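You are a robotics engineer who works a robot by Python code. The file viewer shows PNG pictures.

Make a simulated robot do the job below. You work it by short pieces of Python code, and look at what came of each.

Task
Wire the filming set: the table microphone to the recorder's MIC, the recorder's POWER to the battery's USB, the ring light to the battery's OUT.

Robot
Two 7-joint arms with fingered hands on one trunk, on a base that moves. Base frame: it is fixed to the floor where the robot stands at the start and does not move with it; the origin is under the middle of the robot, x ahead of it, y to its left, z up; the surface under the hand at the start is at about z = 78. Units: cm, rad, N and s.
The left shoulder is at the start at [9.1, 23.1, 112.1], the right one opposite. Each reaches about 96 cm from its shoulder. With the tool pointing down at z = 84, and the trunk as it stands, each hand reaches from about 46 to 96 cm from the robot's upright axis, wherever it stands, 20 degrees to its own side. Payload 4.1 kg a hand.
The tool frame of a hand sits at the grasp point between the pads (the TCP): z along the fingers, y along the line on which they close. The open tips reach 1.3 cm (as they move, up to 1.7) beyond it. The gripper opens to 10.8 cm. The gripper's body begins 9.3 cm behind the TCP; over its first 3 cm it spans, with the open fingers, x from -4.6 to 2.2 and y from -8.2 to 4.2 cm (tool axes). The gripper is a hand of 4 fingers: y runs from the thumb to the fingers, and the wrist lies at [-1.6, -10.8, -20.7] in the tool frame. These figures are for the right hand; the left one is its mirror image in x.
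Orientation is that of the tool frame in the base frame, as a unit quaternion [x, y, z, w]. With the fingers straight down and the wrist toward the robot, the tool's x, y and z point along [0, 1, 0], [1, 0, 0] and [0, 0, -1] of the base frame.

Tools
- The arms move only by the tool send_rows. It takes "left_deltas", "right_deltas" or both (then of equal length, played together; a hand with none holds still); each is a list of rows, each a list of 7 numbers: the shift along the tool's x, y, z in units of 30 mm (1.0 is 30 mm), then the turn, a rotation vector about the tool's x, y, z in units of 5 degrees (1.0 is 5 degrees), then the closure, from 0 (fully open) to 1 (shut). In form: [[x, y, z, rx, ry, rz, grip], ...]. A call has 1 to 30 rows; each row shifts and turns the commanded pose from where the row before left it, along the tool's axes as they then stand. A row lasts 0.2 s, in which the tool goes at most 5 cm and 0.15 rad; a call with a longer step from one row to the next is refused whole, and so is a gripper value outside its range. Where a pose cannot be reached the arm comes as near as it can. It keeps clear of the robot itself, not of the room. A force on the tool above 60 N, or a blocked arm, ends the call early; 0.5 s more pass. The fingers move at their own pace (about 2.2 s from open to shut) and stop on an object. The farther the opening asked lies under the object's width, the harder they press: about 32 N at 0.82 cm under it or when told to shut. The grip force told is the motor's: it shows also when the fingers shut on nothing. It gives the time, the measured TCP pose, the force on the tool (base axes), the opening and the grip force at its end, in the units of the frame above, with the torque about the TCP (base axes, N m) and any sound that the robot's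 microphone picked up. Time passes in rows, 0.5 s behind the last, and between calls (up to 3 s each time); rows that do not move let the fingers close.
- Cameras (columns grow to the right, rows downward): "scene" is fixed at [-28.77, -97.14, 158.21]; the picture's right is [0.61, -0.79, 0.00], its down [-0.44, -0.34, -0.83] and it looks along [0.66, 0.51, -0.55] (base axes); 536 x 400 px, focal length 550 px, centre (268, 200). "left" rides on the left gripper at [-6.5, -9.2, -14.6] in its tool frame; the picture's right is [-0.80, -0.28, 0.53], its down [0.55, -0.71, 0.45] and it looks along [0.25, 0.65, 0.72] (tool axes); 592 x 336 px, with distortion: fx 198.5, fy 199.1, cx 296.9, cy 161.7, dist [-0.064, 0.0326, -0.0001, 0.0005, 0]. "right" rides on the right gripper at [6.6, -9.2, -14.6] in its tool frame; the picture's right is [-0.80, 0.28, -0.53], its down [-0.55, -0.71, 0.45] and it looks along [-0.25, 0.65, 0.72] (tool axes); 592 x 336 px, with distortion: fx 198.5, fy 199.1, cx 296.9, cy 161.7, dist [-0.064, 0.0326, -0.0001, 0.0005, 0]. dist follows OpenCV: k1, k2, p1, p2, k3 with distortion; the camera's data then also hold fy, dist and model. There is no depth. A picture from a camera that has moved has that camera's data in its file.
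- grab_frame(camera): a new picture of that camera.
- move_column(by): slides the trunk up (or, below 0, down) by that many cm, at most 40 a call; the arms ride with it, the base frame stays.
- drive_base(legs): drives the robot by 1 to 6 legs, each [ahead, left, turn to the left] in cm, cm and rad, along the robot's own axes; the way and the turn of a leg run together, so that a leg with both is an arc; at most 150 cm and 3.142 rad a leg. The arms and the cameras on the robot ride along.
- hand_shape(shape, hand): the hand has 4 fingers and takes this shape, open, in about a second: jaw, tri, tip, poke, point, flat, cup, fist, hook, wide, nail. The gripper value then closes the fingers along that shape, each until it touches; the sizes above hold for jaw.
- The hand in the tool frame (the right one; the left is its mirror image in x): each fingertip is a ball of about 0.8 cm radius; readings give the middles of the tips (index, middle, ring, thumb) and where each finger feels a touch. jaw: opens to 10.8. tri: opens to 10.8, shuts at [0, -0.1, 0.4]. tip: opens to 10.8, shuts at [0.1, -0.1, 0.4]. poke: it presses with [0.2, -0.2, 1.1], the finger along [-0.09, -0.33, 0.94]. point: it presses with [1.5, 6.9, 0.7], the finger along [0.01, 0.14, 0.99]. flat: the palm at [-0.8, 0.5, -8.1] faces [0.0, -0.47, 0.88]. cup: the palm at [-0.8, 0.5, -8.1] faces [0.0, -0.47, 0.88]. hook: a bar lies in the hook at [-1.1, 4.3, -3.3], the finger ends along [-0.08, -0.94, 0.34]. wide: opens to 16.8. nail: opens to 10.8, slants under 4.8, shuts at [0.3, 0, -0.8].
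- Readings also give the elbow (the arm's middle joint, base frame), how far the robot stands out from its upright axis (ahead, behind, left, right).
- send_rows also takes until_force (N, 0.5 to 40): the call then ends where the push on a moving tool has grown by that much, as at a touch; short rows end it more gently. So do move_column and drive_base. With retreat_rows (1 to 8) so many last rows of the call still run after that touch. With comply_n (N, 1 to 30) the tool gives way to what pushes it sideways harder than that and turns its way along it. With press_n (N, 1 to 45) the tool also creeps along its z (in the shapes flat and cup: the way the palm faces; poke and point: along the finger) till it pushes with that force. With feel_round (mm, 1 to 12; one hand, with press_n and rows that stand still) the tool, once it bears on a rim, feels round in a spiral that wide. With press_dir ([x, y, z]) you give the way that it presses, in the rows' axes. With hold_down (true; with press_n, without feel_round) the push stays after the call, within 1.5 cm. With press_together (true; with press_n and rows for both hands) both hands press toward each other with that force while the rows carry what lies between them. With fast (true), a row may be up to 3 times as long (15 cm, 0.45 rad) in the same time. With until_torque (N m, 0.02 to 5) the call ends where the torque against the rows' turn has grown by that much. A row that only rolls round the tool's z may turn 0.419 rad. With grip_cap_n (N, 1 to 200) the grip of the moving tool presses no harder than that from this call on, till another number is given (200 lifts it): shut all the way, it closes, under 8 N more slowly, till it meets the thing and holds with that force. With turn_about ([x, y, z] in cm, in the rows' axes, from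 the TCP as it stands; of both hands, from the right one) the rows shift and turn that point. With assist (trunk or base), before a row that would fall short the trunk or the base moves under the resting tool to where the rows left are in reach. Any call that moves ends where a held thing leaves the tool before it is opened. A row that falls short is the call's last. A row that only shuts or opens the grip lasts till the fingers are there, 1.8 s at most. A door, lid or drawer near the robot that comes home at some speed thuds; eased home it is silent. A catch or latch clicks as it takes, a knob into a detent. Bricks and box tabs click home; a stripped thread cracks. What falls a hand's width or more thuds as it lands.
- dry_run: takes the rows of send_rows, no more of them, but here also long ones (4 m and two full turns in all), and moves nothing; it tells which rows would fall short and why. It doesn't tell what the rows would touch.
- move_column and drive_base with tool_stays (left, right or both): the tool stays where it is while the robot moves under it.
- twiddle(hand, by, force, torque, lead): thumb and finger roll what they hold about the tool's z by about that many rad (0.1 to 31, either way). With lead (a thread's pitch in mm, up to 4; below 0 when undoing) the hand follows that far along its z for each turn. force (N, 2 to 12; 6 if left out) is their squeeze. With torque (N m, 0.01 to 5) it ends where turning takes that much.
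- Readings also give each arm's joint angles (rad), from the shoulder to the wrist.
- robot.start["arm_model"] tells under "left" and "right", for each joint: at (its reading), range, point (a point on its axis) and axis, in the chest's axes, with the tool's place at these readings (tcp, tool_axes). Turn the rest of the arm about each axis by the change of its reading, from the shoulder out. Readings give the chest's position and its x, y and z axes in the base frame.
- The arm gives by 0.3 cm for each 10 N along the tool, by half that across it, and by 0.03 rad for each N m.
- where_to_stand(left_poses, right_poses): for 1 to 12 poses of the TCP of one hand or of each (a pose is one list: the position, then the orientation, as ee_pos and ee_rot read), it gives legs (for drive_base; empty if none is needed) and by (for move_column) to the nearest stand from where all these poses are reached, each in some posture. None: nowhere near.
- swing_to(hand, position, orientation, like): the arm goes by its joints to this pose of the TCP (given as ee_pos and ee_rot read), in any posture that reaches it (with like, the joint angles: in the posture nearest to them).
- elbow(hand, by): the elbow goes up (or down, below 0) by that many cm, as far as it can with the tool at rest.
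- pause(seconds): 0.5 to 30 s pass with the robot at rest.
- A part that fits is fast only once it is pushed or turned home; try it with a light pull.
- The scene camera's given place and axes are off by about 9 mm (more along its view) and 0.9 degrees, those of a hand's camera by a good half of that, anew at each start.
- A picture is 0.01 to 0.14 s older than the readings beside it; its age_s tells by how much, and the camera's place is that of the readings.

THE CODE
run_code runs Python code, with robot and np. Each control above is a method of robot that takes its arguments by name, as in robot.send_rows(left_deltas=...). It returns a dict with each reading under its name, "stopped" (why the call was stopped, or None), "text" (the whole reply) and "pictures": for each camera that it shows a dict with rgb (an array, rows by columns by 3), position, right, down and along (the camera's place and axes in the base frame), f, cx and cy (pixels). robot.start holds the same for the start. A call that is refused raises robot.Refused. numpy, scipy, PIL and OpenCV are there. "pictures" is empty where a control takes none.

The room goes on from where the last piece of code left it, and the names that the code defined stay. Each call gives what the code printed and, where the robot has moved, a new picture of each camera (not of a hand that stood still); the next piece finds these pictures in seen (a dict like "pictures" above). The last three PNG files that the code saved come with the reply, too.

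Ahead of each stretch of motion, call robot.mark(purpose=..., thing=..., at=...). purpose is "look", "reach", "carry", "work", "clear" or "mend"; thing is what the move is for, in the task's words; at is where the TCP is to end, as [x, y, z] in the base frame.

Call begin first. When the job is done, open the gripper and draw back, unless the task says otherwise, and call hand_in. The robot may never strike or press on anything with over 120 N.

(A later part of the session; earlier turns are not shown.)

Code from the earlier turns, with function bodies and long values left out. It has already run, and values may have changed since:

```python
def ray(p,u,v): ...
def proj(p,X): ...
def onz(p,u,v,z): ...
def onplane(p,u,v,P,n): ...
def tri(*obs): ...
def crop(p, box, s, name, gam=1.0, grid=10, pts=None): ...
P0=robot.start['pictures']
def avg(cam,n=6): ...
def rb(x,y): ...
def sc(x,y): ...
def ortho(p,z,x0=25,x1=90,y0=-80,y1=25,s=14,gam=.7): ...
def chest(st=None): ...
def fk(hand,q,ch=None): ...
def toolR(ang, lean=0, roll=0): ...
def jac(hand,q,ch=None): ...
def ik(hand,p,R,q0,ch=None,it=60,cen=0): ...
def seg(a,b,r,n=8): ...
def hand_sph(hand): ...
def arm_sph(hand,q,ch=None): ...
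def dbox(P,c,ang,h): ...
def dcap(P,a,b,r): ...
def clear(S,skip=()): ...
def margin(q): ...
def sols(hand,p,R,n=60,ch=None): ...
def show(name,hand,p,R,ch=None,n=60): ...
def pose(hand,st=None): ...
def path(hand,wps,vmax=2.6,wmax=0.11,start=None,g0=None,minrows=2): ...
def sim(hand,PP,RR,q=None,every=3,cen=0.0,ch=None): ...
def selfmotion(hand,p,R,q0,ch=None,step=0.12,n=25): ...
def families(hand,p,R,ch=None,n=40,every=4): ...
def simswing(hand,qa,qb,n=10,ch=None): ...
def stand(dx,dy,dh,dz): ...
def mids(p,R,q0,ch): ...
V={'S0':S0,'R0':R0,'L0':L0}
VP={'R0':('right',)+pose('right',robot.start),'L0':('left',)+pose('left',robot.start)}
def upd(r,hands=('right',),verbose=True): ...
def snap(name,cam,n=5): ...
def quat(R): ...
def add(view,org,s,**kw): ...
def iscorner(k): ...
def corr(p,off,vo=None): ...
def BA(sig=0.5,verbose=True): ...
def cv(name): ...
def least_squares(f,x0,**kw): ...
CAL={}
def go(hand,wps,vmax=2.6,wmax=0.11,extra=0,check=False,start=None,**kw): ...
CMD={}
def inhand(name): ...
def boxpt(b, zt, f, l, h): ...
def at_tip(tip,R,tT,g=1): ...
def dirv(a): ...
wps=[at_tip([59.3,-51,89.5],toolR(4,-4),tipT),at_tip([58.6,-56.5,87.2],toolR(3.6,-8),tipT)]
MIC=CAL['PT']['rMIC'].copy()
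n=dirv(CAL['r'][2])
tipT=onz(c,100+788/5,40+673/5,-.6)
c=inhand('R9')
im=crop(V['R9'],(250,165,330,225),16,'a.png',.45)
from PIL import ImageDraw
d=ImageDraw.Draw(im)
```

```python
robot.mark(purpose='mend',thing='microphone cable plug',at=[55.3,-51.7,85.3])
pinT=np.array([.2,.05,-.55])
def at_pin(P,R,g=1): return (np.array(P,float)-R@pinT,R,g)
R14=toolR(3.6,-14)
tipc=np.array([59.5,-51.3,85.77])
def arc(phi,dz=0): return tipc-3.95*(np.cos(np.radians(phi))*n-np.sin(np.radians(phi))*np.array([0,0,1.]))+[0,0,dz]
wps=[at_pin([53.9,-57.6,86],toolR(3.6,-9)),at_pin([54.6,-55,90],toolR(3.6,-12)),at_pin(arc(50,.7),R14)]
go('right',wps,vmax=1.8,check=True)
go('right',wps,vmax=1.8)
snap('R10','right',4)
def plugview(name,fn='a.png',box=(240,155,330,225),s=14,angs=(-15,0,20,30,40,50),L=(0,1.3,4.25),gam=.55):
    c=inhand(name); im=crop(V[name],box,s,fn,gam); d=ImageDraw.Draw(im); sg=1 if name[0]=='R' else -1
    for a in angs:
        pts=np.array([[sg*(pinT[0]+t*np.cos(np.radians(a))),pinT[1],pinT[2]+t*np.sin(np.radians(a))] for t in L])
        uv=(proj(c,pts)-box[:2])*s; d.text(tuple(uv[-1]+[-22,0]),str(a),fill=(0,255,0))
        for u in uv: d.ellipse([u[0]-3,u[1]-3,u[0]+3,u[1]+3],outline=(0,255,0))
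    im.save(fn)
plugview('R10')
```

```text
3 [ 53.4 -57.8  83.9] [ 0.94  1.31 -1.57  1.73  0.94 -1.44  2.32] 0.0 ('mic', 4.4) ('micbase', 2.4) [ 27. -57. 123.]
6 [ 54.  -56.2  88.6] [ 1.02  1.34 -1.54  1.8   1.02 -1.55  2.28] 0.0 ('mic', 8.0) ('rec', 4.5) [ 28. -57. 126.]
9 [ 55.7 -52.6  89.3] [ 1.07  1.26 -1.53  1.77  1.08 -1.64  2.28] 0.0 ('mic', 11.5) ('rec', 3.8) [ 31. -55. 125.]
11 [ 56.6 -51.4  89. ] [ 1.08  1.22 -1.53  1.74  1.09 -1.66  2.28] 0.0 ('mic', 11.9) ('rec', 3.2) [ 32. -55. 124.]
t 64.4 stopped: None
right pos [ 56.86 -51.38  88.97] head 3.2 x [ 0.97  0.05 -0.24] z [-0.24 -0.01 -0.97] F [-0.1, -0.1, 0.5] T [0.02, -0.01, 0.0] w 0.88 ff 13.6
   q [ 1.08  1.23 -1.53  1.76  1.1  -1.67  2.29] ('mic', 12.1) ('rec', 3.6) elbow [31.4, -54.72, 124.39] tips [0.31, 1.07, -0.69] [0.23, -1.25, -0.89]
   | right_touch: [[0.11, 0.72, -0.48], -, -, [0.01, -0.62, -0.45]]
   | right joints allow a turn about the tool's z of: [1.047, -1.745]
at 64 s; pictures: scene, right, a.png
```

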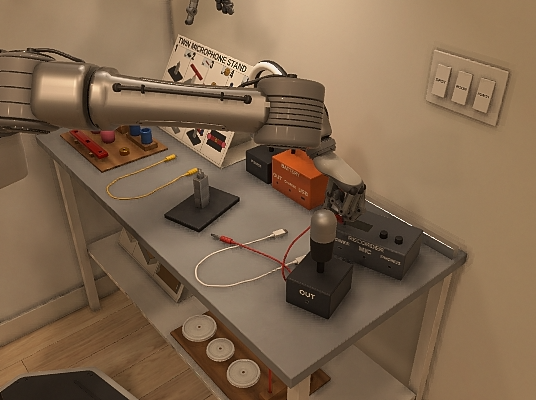

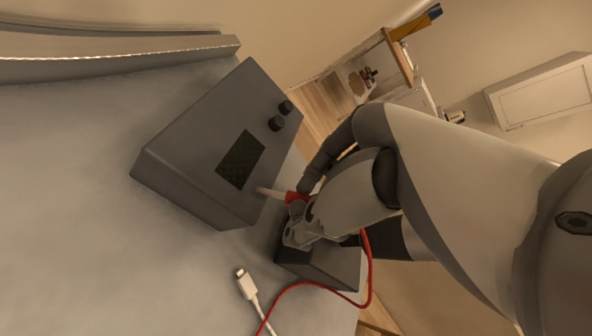

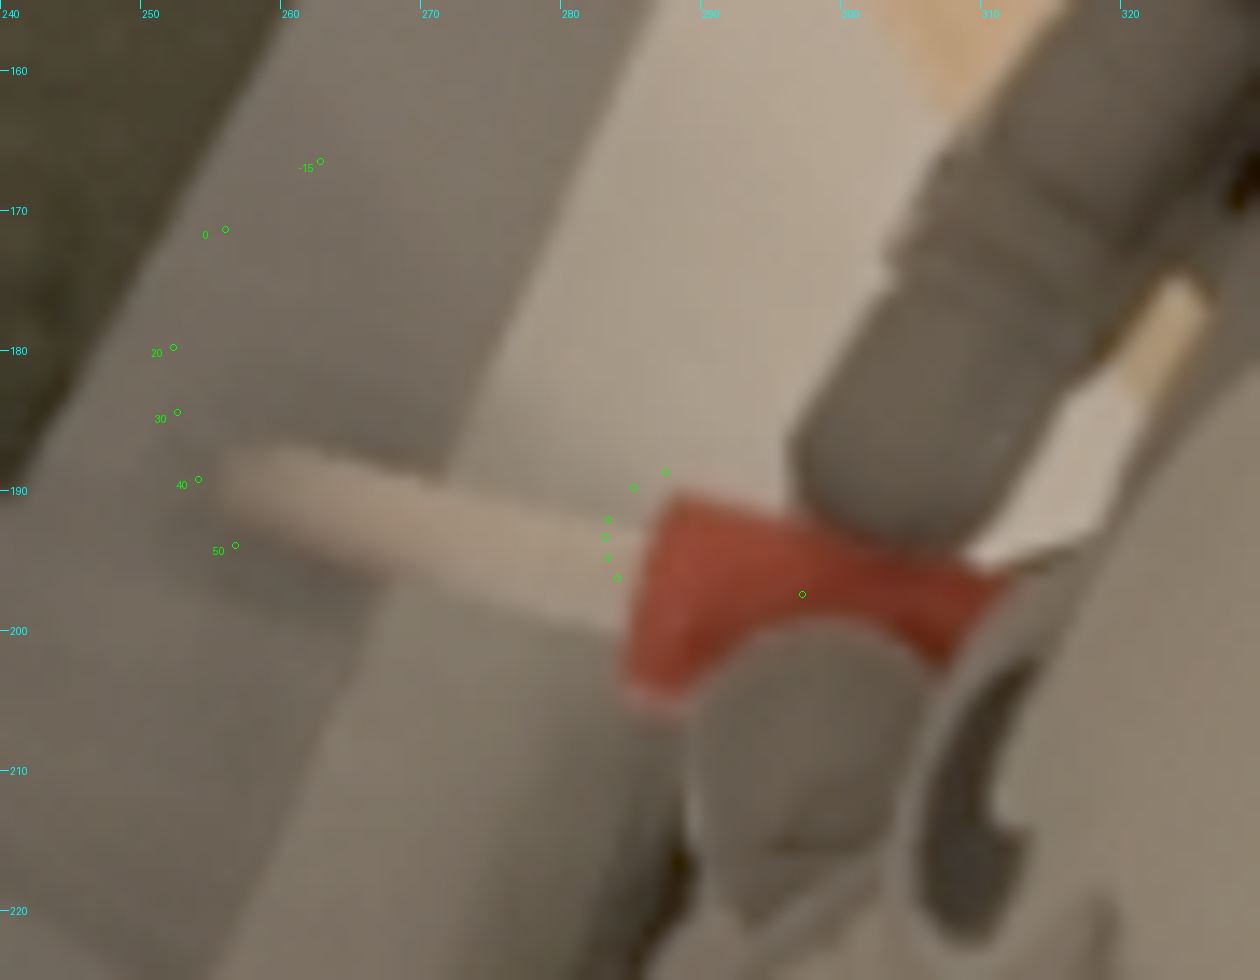

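```python
NOM={}
for nm in ('R0','L0'):
    h,p,R=VP[nm]; c=P0[h]; q=dict(c); q['position']=R.T@(c['position']-p)
    for k in('right','down','along'): q[k]=R.T@c[k]
    NOM[h]=q; print(h,q['position'],q['right'],q['along'])
def inhand(name):
    q=dict(corr(NOM['right' if name[0]=='R' else 'left'],CAL['cam'+name[0]])); q['rgb']=V[name]['rgb']; return q
tipc=np.array([59.3,-51.3,85.77])
r=go('right',[at_pin(arc(a),R14) for a in (52,40,27,14,0)],vmax=.6,extra=5,until_force=5)
snap('R11','right',4); plugview('R11',angs=(-20,-14,-7,0,20))
c=inhand('R5'); print(c['position'],onz(c,220+312/8,130+338/8,-.6),onz(c,220+548/8,130+485/8,-.6))
```

```text
right [  6.7   -9.15 -14.6 ] [-0.8   0.28 -0.53] [-0.25  0.65  0.72]
left [ -6.59  -9.22 -14.59] [-0.8  -0.28  0.53] [0.25 0.65 0.72]
t 68.0 stopped: None
right pos [ 54.84 -51.63  85.65] head 3.8 x [ 0.97  0.06 -0.24] z [-0.24 -0.02 -0.97] F [-0.3, -0.8, 2.2] T [-0.02, -0.06, -0.04] w 0.87 ff 14.6
   q [ 1.02  1.22 -1.54  1.77  1.04 -1.63  2.33] ('mic', 9.6) ('rec', 2.1) elbow [30.39, -54.9, 122.78] tips [0.32, 1.23, -0.8] [0.23, -1.25, -0.89]
   | left_mean force: [-0.08, -0.12, -0.16]
   | right_mean force: [-0.32, -0.93, 1.86]
   | right_touch: [[0.15, 0.61, -0.48], -, -, [-0.14, -0.57, -0.43]]
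   | right joints allow a turn about the tool's z of: [1.047, -1.745]
[  6.51  -8.84 -14.39] [ 4.55  0.21 -0.6 ] [ 1.57  0.23 -0.6 ]
at 68 s; pictures: scene, right, a.png
```

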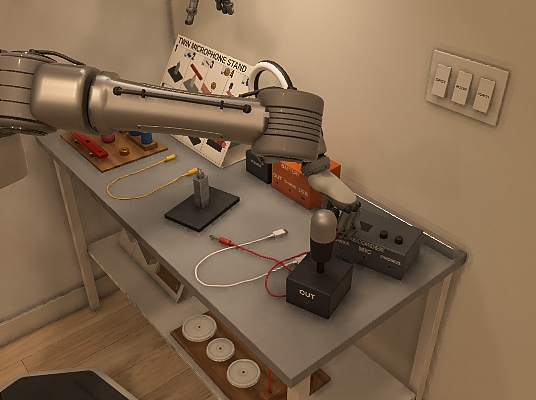

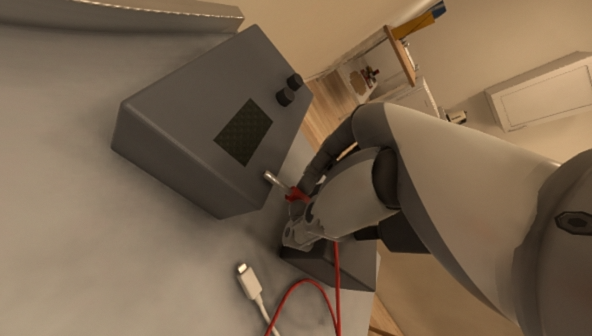

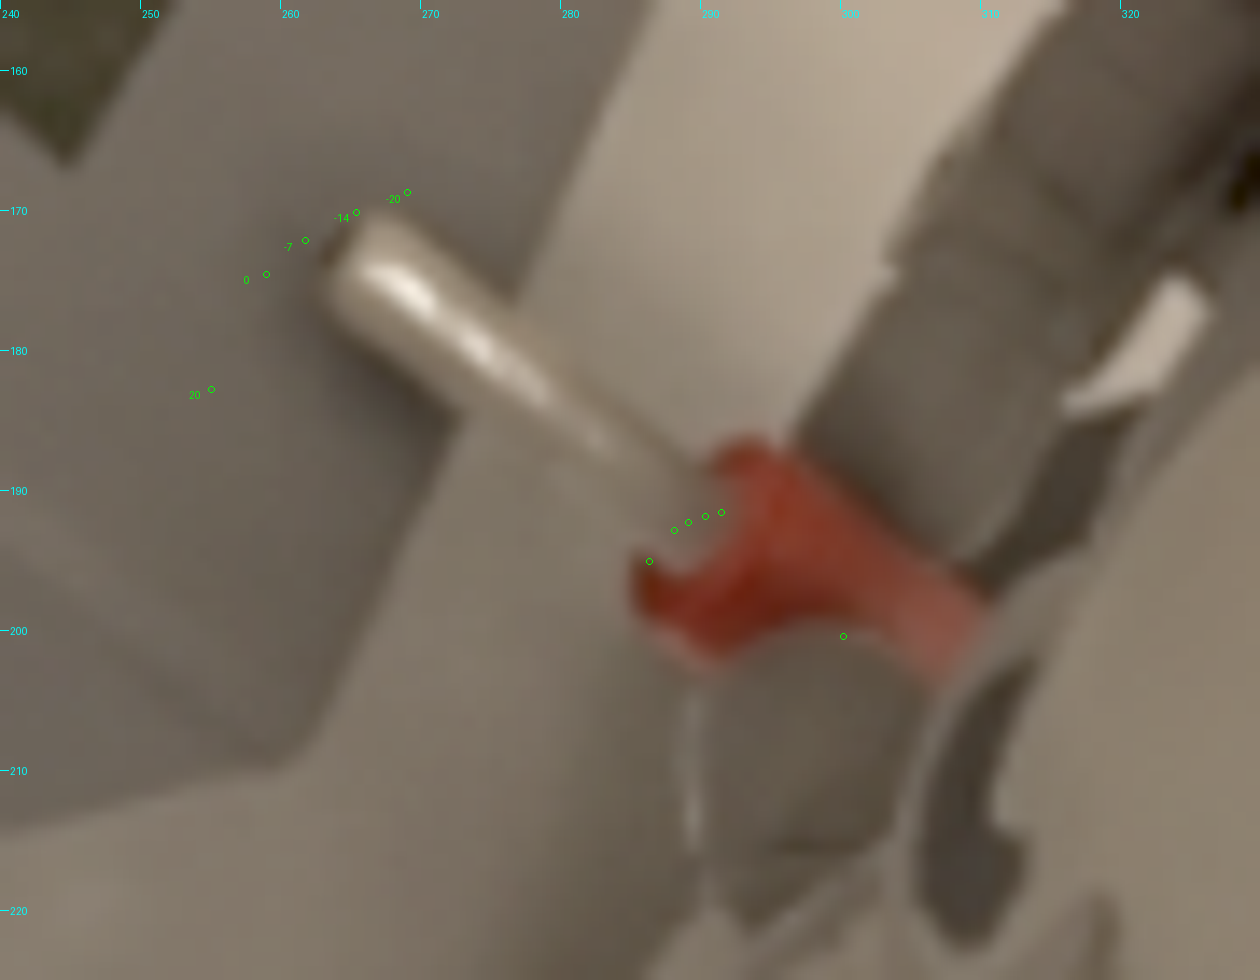

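```python
def snap(name,cam,n=4):
    rs=[robot.grab_frame(camera=cam) for _ in range(n)]; fs=[x['pictures'][cam] for x in rs]
    p=dict(fs[-1]); p['rgb']=np.mean([f['rgb'] for f in fs],0).round().astype(np.uint8); V[name]=p
    if cam!='scene': VP[name]=(cam,)+pose(cam)
    return p
print(robot.grab_frame(camera='right').keys())
def overlay(name,box,s,fn='a.png',keys=None,gam=.6,extra=None):
    c=cv(name); keys=keys or list(CAL['PT']); X=np.array([CAL['PT'][k] for k in keys]+(list(extra) if extra is not None else []))
    X=X[(X-c['position'])@c['along']>1]
    return crop(V[name],box,s,fn,gam,pts=proj(c,X))
overlay('R11',(100,50,330,230),7)
snap('S11','scene',2); crop(V['S11'],(180,170,400,320),7,'b.png',.7)
```

```text
dict_keys(['stopped', 'text', 'taken', 'pictures'])
at 68 s; pictures: a.png, b.png
```

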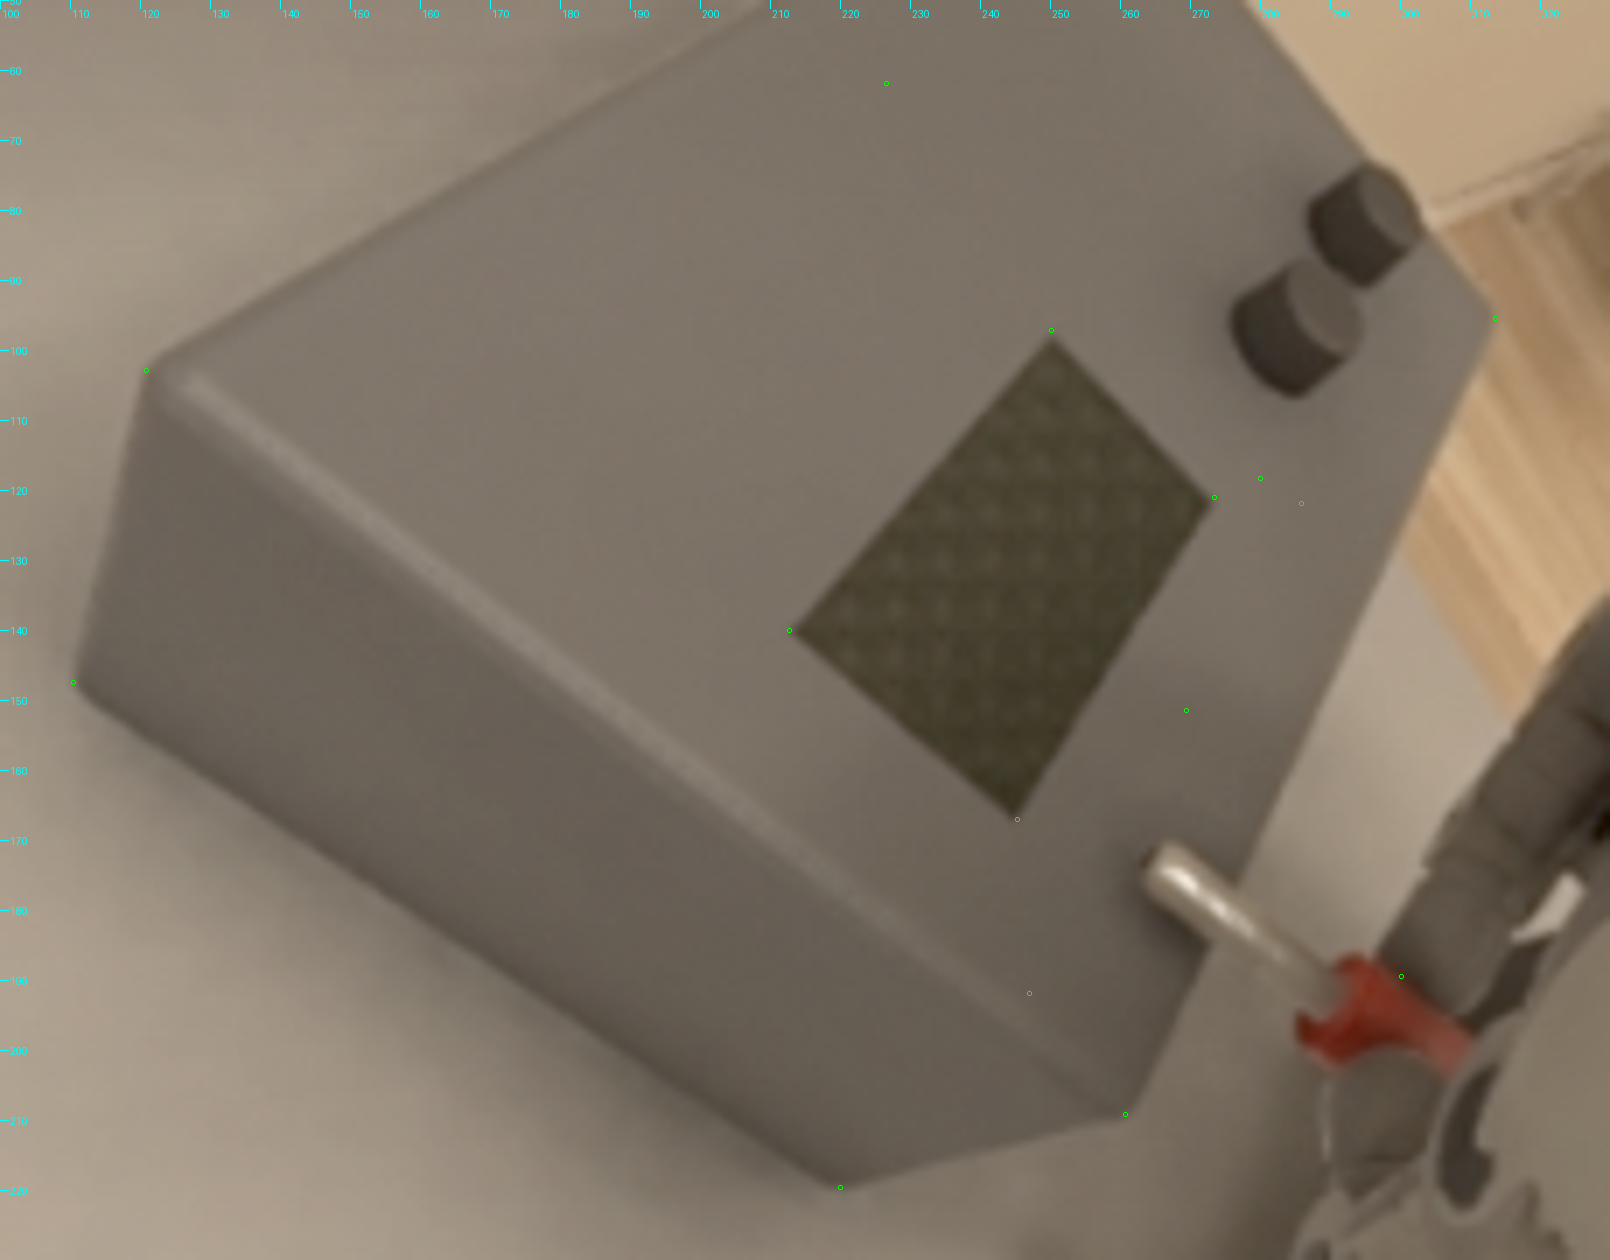

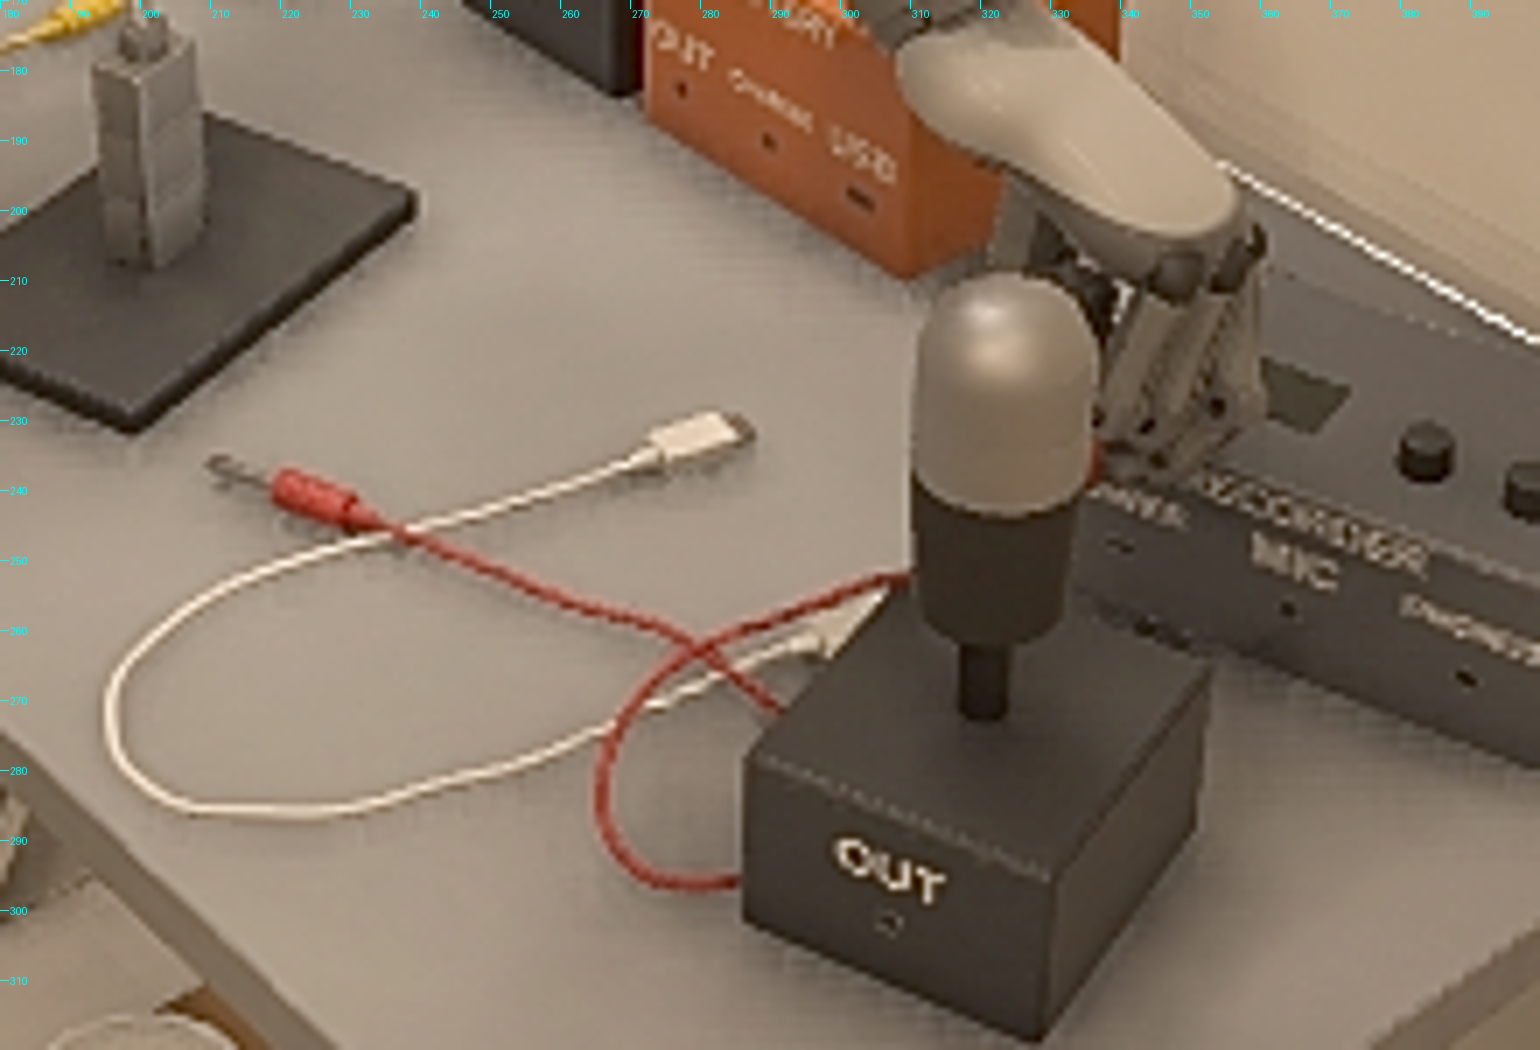

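```python
add('R11',(100,50),7,rBTL=(146,368),rBBL=(72,686),rFBL=(838,1191),rFTL=(1131,1115),rFTR=(1494,316),dsp4=(789,632),dsp1=(1016,823),dsp2=(1215,502),dsp3=(1052,334))
BA(verbose=False); print(CAL['vR11'],CAL['r'],CAL['PT']['rMIC'],CAL['PT']['dsp1'])
c=cv('R11'); tipW=onz(c,264.9,173,85.82); bfW=onz(c,288.9,191.7,86.0); print(tipW,bfW,np.linalg.norm(tipW-bfW))
ci=inhand('R11'); M=lambda c:np.stack([c['right'],c['down'],c['along']],1)
def w2t(name,X):
    c=cv(name);ci=inhand(name); return ci['position']+M(ci)@(M(c).T@(np.array(X)-c['position']))
def t2w(name,X):
    c=cv(name);ci=inhand(name); return c['position']+M(c)@(M(ci).T@(np.array(X)-ci['position']))
print('tip in tool',w2t('R11',tipW),'bf',w2t('R11',bfW),'TCP by camera',t2w('R11',[0,0,0]),'pinch',t2w('R11',pinT))
```

```text
[ 0.01 -0.02 -0.01 -0.   -0.   -0.  ] [ 58.24 -57.65   3.72  17.61  10.65   6.94] [ 58.12 -57.65  80.96] [ 60.59 -50.53  85.56]
[ 59.11 -51.24  85.82] [ 56.47 -51.43  86.  ] 2.654353722495209
tip in tool [ 4.22 -0.06 -1.36] bf [ 1.6  -0.04 -0.9 ] TCP by camera [ 54.7  -51.59  85.51] pinch [ 55.03 -51.61  86.  ]
at 68 s; pictures: none, as the robot has not moved
```

```python
robot.mark(purpose='carry',thing='microphone cable plug to the recorder MIC',at=[53.2,-57.9,80.5])
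R12=toolR(3.7,-12)
st=(np.array([54.77,-51.6,85.45]),R14)
wps=[at_pin([54.3,-49.8,86.5],R14),at_pin([53.2,-47.8,85.3],R12),at_pin([53.0,-48.3,82.6],R12),at_pin([53.15,-52,82.4],R12)]
go('right',wps,vmax=1.0,start=st,check=True)
r=go('right',wps,vmax=1.0,start=st,grip_cap_n=28,until_force=5,extra=3)
snap('R12','right',4); plugview('R12',angs=(-20,-14,-7,0,20))
snap('S12','scene',2); crop(V['S12'],(180,170,400,320),7,'b.png',.7)
overlay('R12',(100,0,450,336),4,'c.png')
```

```text
3 [ 54.2 -50.2  86. ] [ 1.02  1.22 -1.54  1.8   1.06 -1.65  2.36] 0.01 ('mic', 10.1) ('rec', 2.5) [ 31. -55. 123.]
6 [ 53.  -47.9  85.1] [ 1.    1.21 -1.54  1.88  1.03 -1.66  2.45] 0.01 ('mic', 10.4) ('micbase', 3.0) [ 31. -55. 122.]
9 [ 52.7 -48.1  82.3] [ 0.96  1.18 -1.56  1.83  0.99 -1.62  2.46] 0.01 ('mic', 8.7) ('micbase', 1.6) [ 31. -55. 121.]
12 [ 52.7 -49.9  81.9] [ 0.95  1.2  -1.57  1.81  0.98 -1.58  2.43] 0.01 ('mic', 7.7) ('micbase', 1.2) [ 30. -55. 121.]
15 [ 52.8 -52.   81.9] [ 0.95  1.22 -1.57  1.77  0.97 -1.55  2.39] 0.0 ('mic', 6.8) ('micbase', 1.1) [ 30. -55. 121.]
t 73.9 stopped: None
right pos [ 52.97 -51.89  82.09] head 3.8 x [ 0.97  0.06 -0.21] z [-0.21 -0.02 -0.98] F [1.5, 0.7, -0.2] T [0.01, 0.0, -0.01] w 0.69 ff 28.2
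   q [ 0.95  1.22 -1.56  1.78  0.97 -1.57  2.39] ('mic', 7.1) ('micbase', 1.5) elbow [29.66, -55.36, 121.19] tips [0.47, 1.12, -0.8] [0.23, -1.25, -0.89]
   | left_mean force: [-0.02, 0.02, -0.23]
   | right_mean force: [1.26, 0.5, -0.23]
   | right_touch: [[0.05, 0.73, -0.44], -, -, [-0.16, -0.56, -0.24]]
   | right joints allow a turn about the tool's z of: [1.047, -1.745]
at 74 s; pictures: scene, right, a.png, b.png, c.png
```

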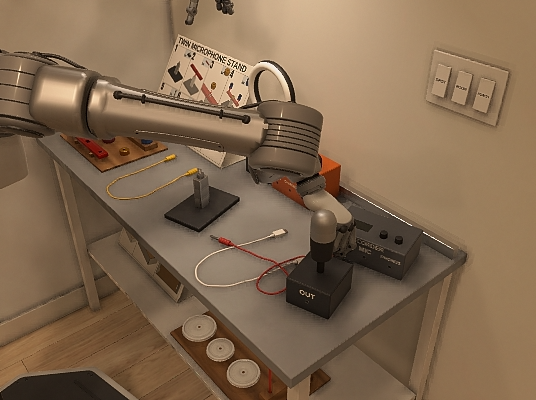

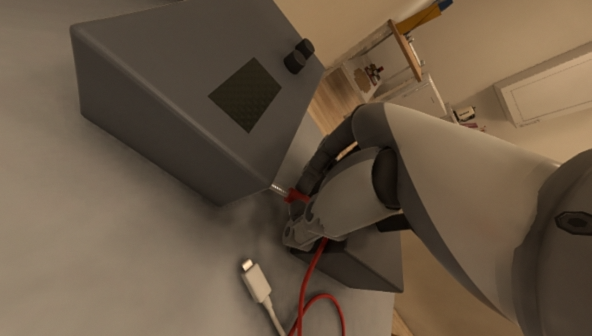

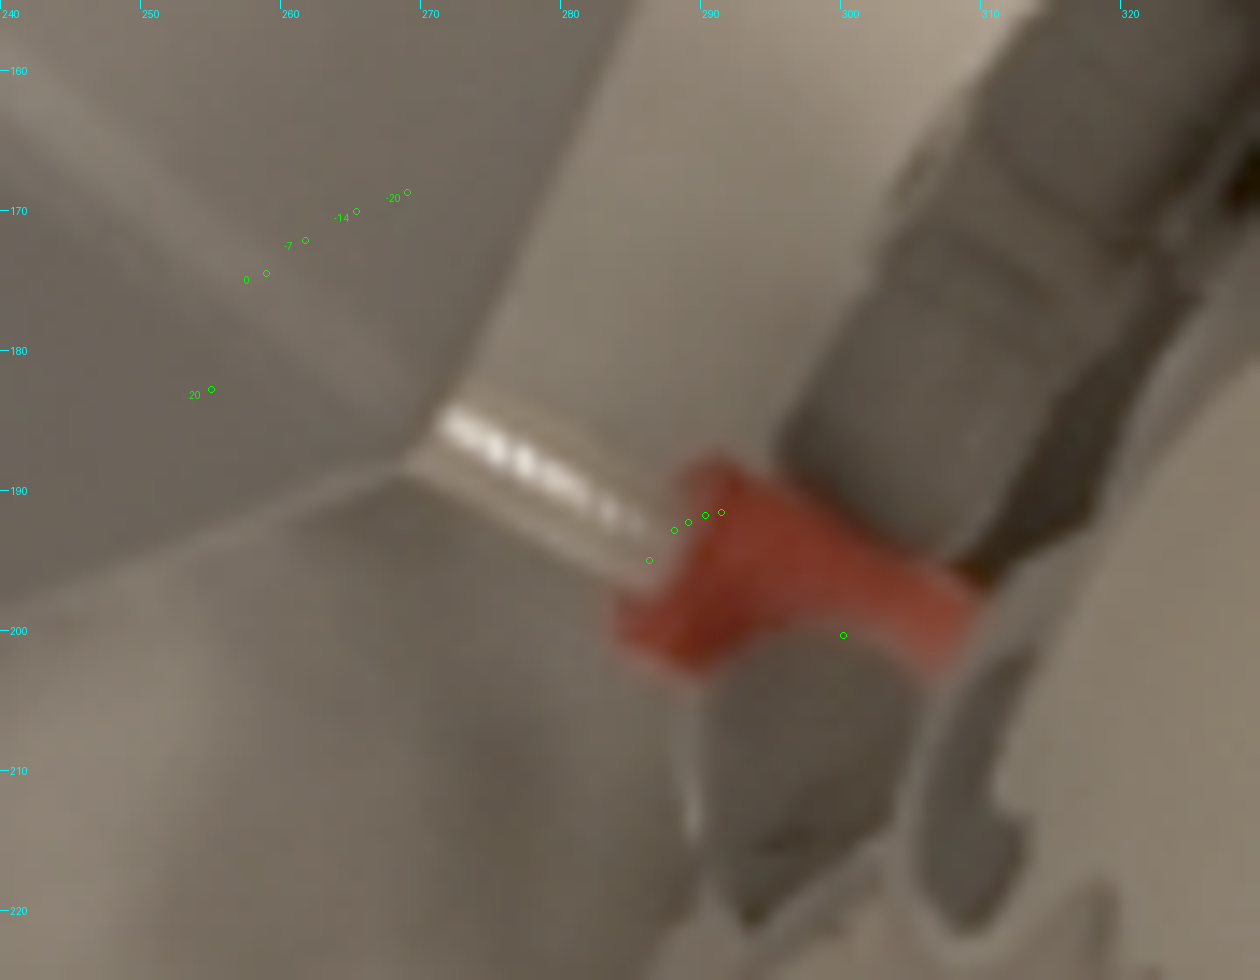

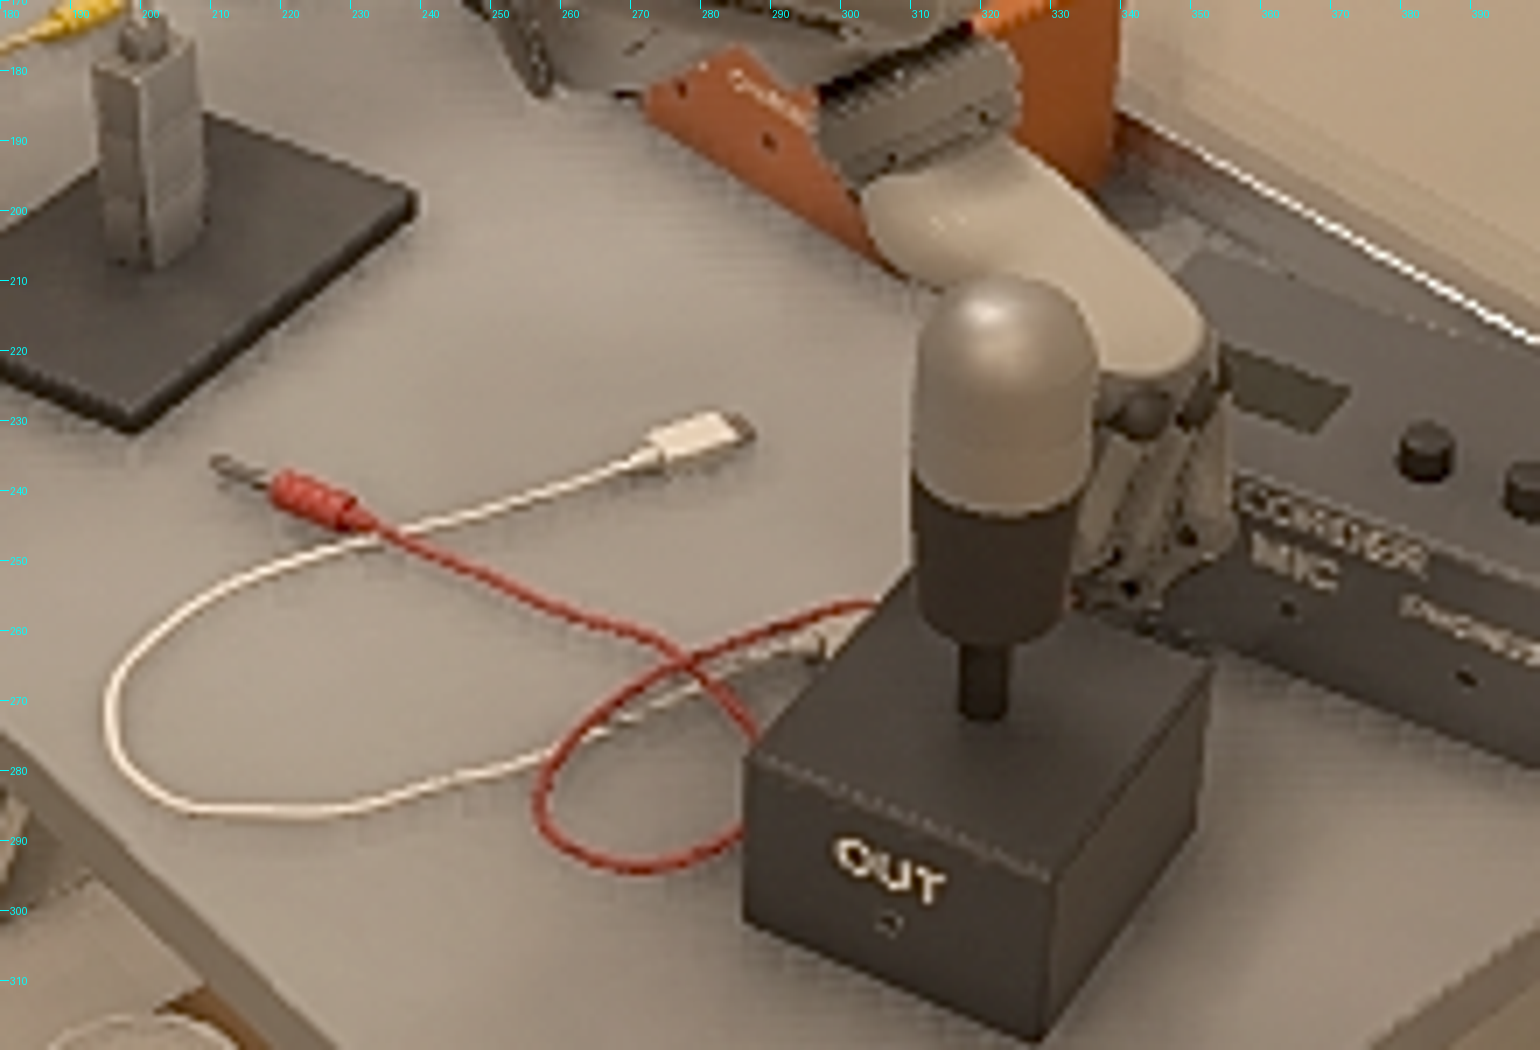

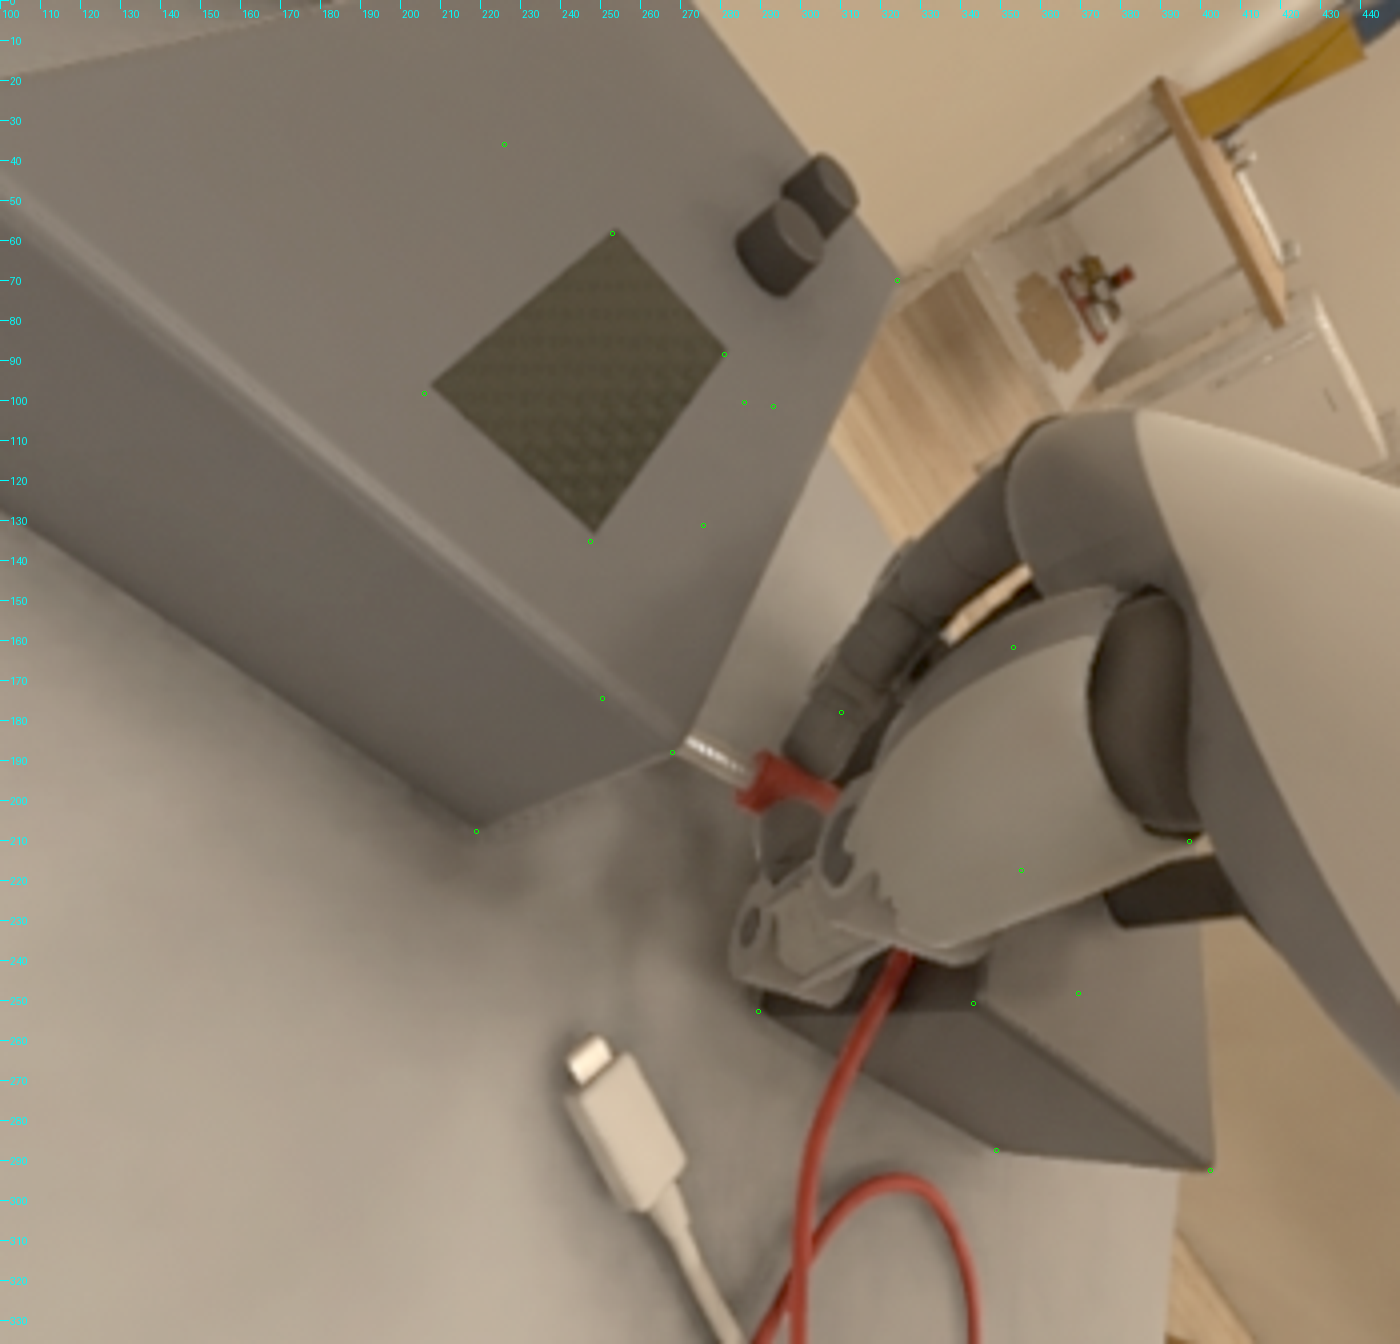

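```python
add('R12',(100,0),4,dsp4=(429,385),dsp1=(595,533),dsp2=(727,350),dsp3=(617,227),rFTR=(899,277),rFBL=(477,828),mFTL=(1214,1168),mFBL=(1001,1153),mBBL=(762,1012))
BA(verbose=False); print(CAL['vR12'],'TCP by camera',t2w('R12',[0,0,0]),CMD['right'][0])
st=(t2w('R12',[0,0,0]),R12)
lat=np.array([n[1],-n[0],0]); pin0=st[0]+R12@pinT
print('pinch',pin0,'dist to face',(MIC-pin0)@n,'to go',(MIC-pin0)@lat)
P1=MIC-4.5*n; 
r=go('right',[at_pin(P1+[0,0,1.6]-lat*1.0,R12),at_pin(P1+[0,0,1.0],R12)],vmax=.8,start=st,until_force=3,extra=4)
snap('R13','right',4); plugview('R13',angs=(-20,-14,-7,0,20))
snap('S13','scene',2); crop(V['S13'],(300,210,410,300),14,'b.png',.6)
overlay('R13',(80,0,450,336),4,'c.png')
```

```text
[-0.02  0.02 -0.09 -0.   -0.    0.  ] TCP by camera [ 52.89 -51.99  82.01] [ 52.84 -51.97  81.9 ]
pinch [ 53.21 -52.02  82.5 ] dist to face 4.530114157013138 to go 5.938359388201372
t 78.0 stopped: None
right pos [ 53.11 -57.9   81.15] head 3.8 x [ 0.97  0.06 -0.21] z [-0.21 -0.02 -0.98] F [2.1, 0.2, 0.1] T [-0.01, 0.07, -0.01] w 0.67 ff 28.0
   q [ 0.92  1.25 -1.57  1.66  0.95 -1.45  2.28] ('mic', 3.4) ('micbase', 1.0) elbow [28.34, -56.24, 121.77] tips [0.47, 1.12, -0.8] [0.29, -1.12, -0.91]
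   | left_mean force: [-0.02, 0.11, 0.46]
   | right_mean force: [1.5, 0.81, -0.15]
   | right_touch: [[0.12, 0.71, -0.43], -, -, [-0.19, -0.54, -0.34]]
   | right joints allow a turn about the tool's z of: [1.571, -1.571]
at 78 s; pictures: scene, right, a.png, b.png, c.png
```

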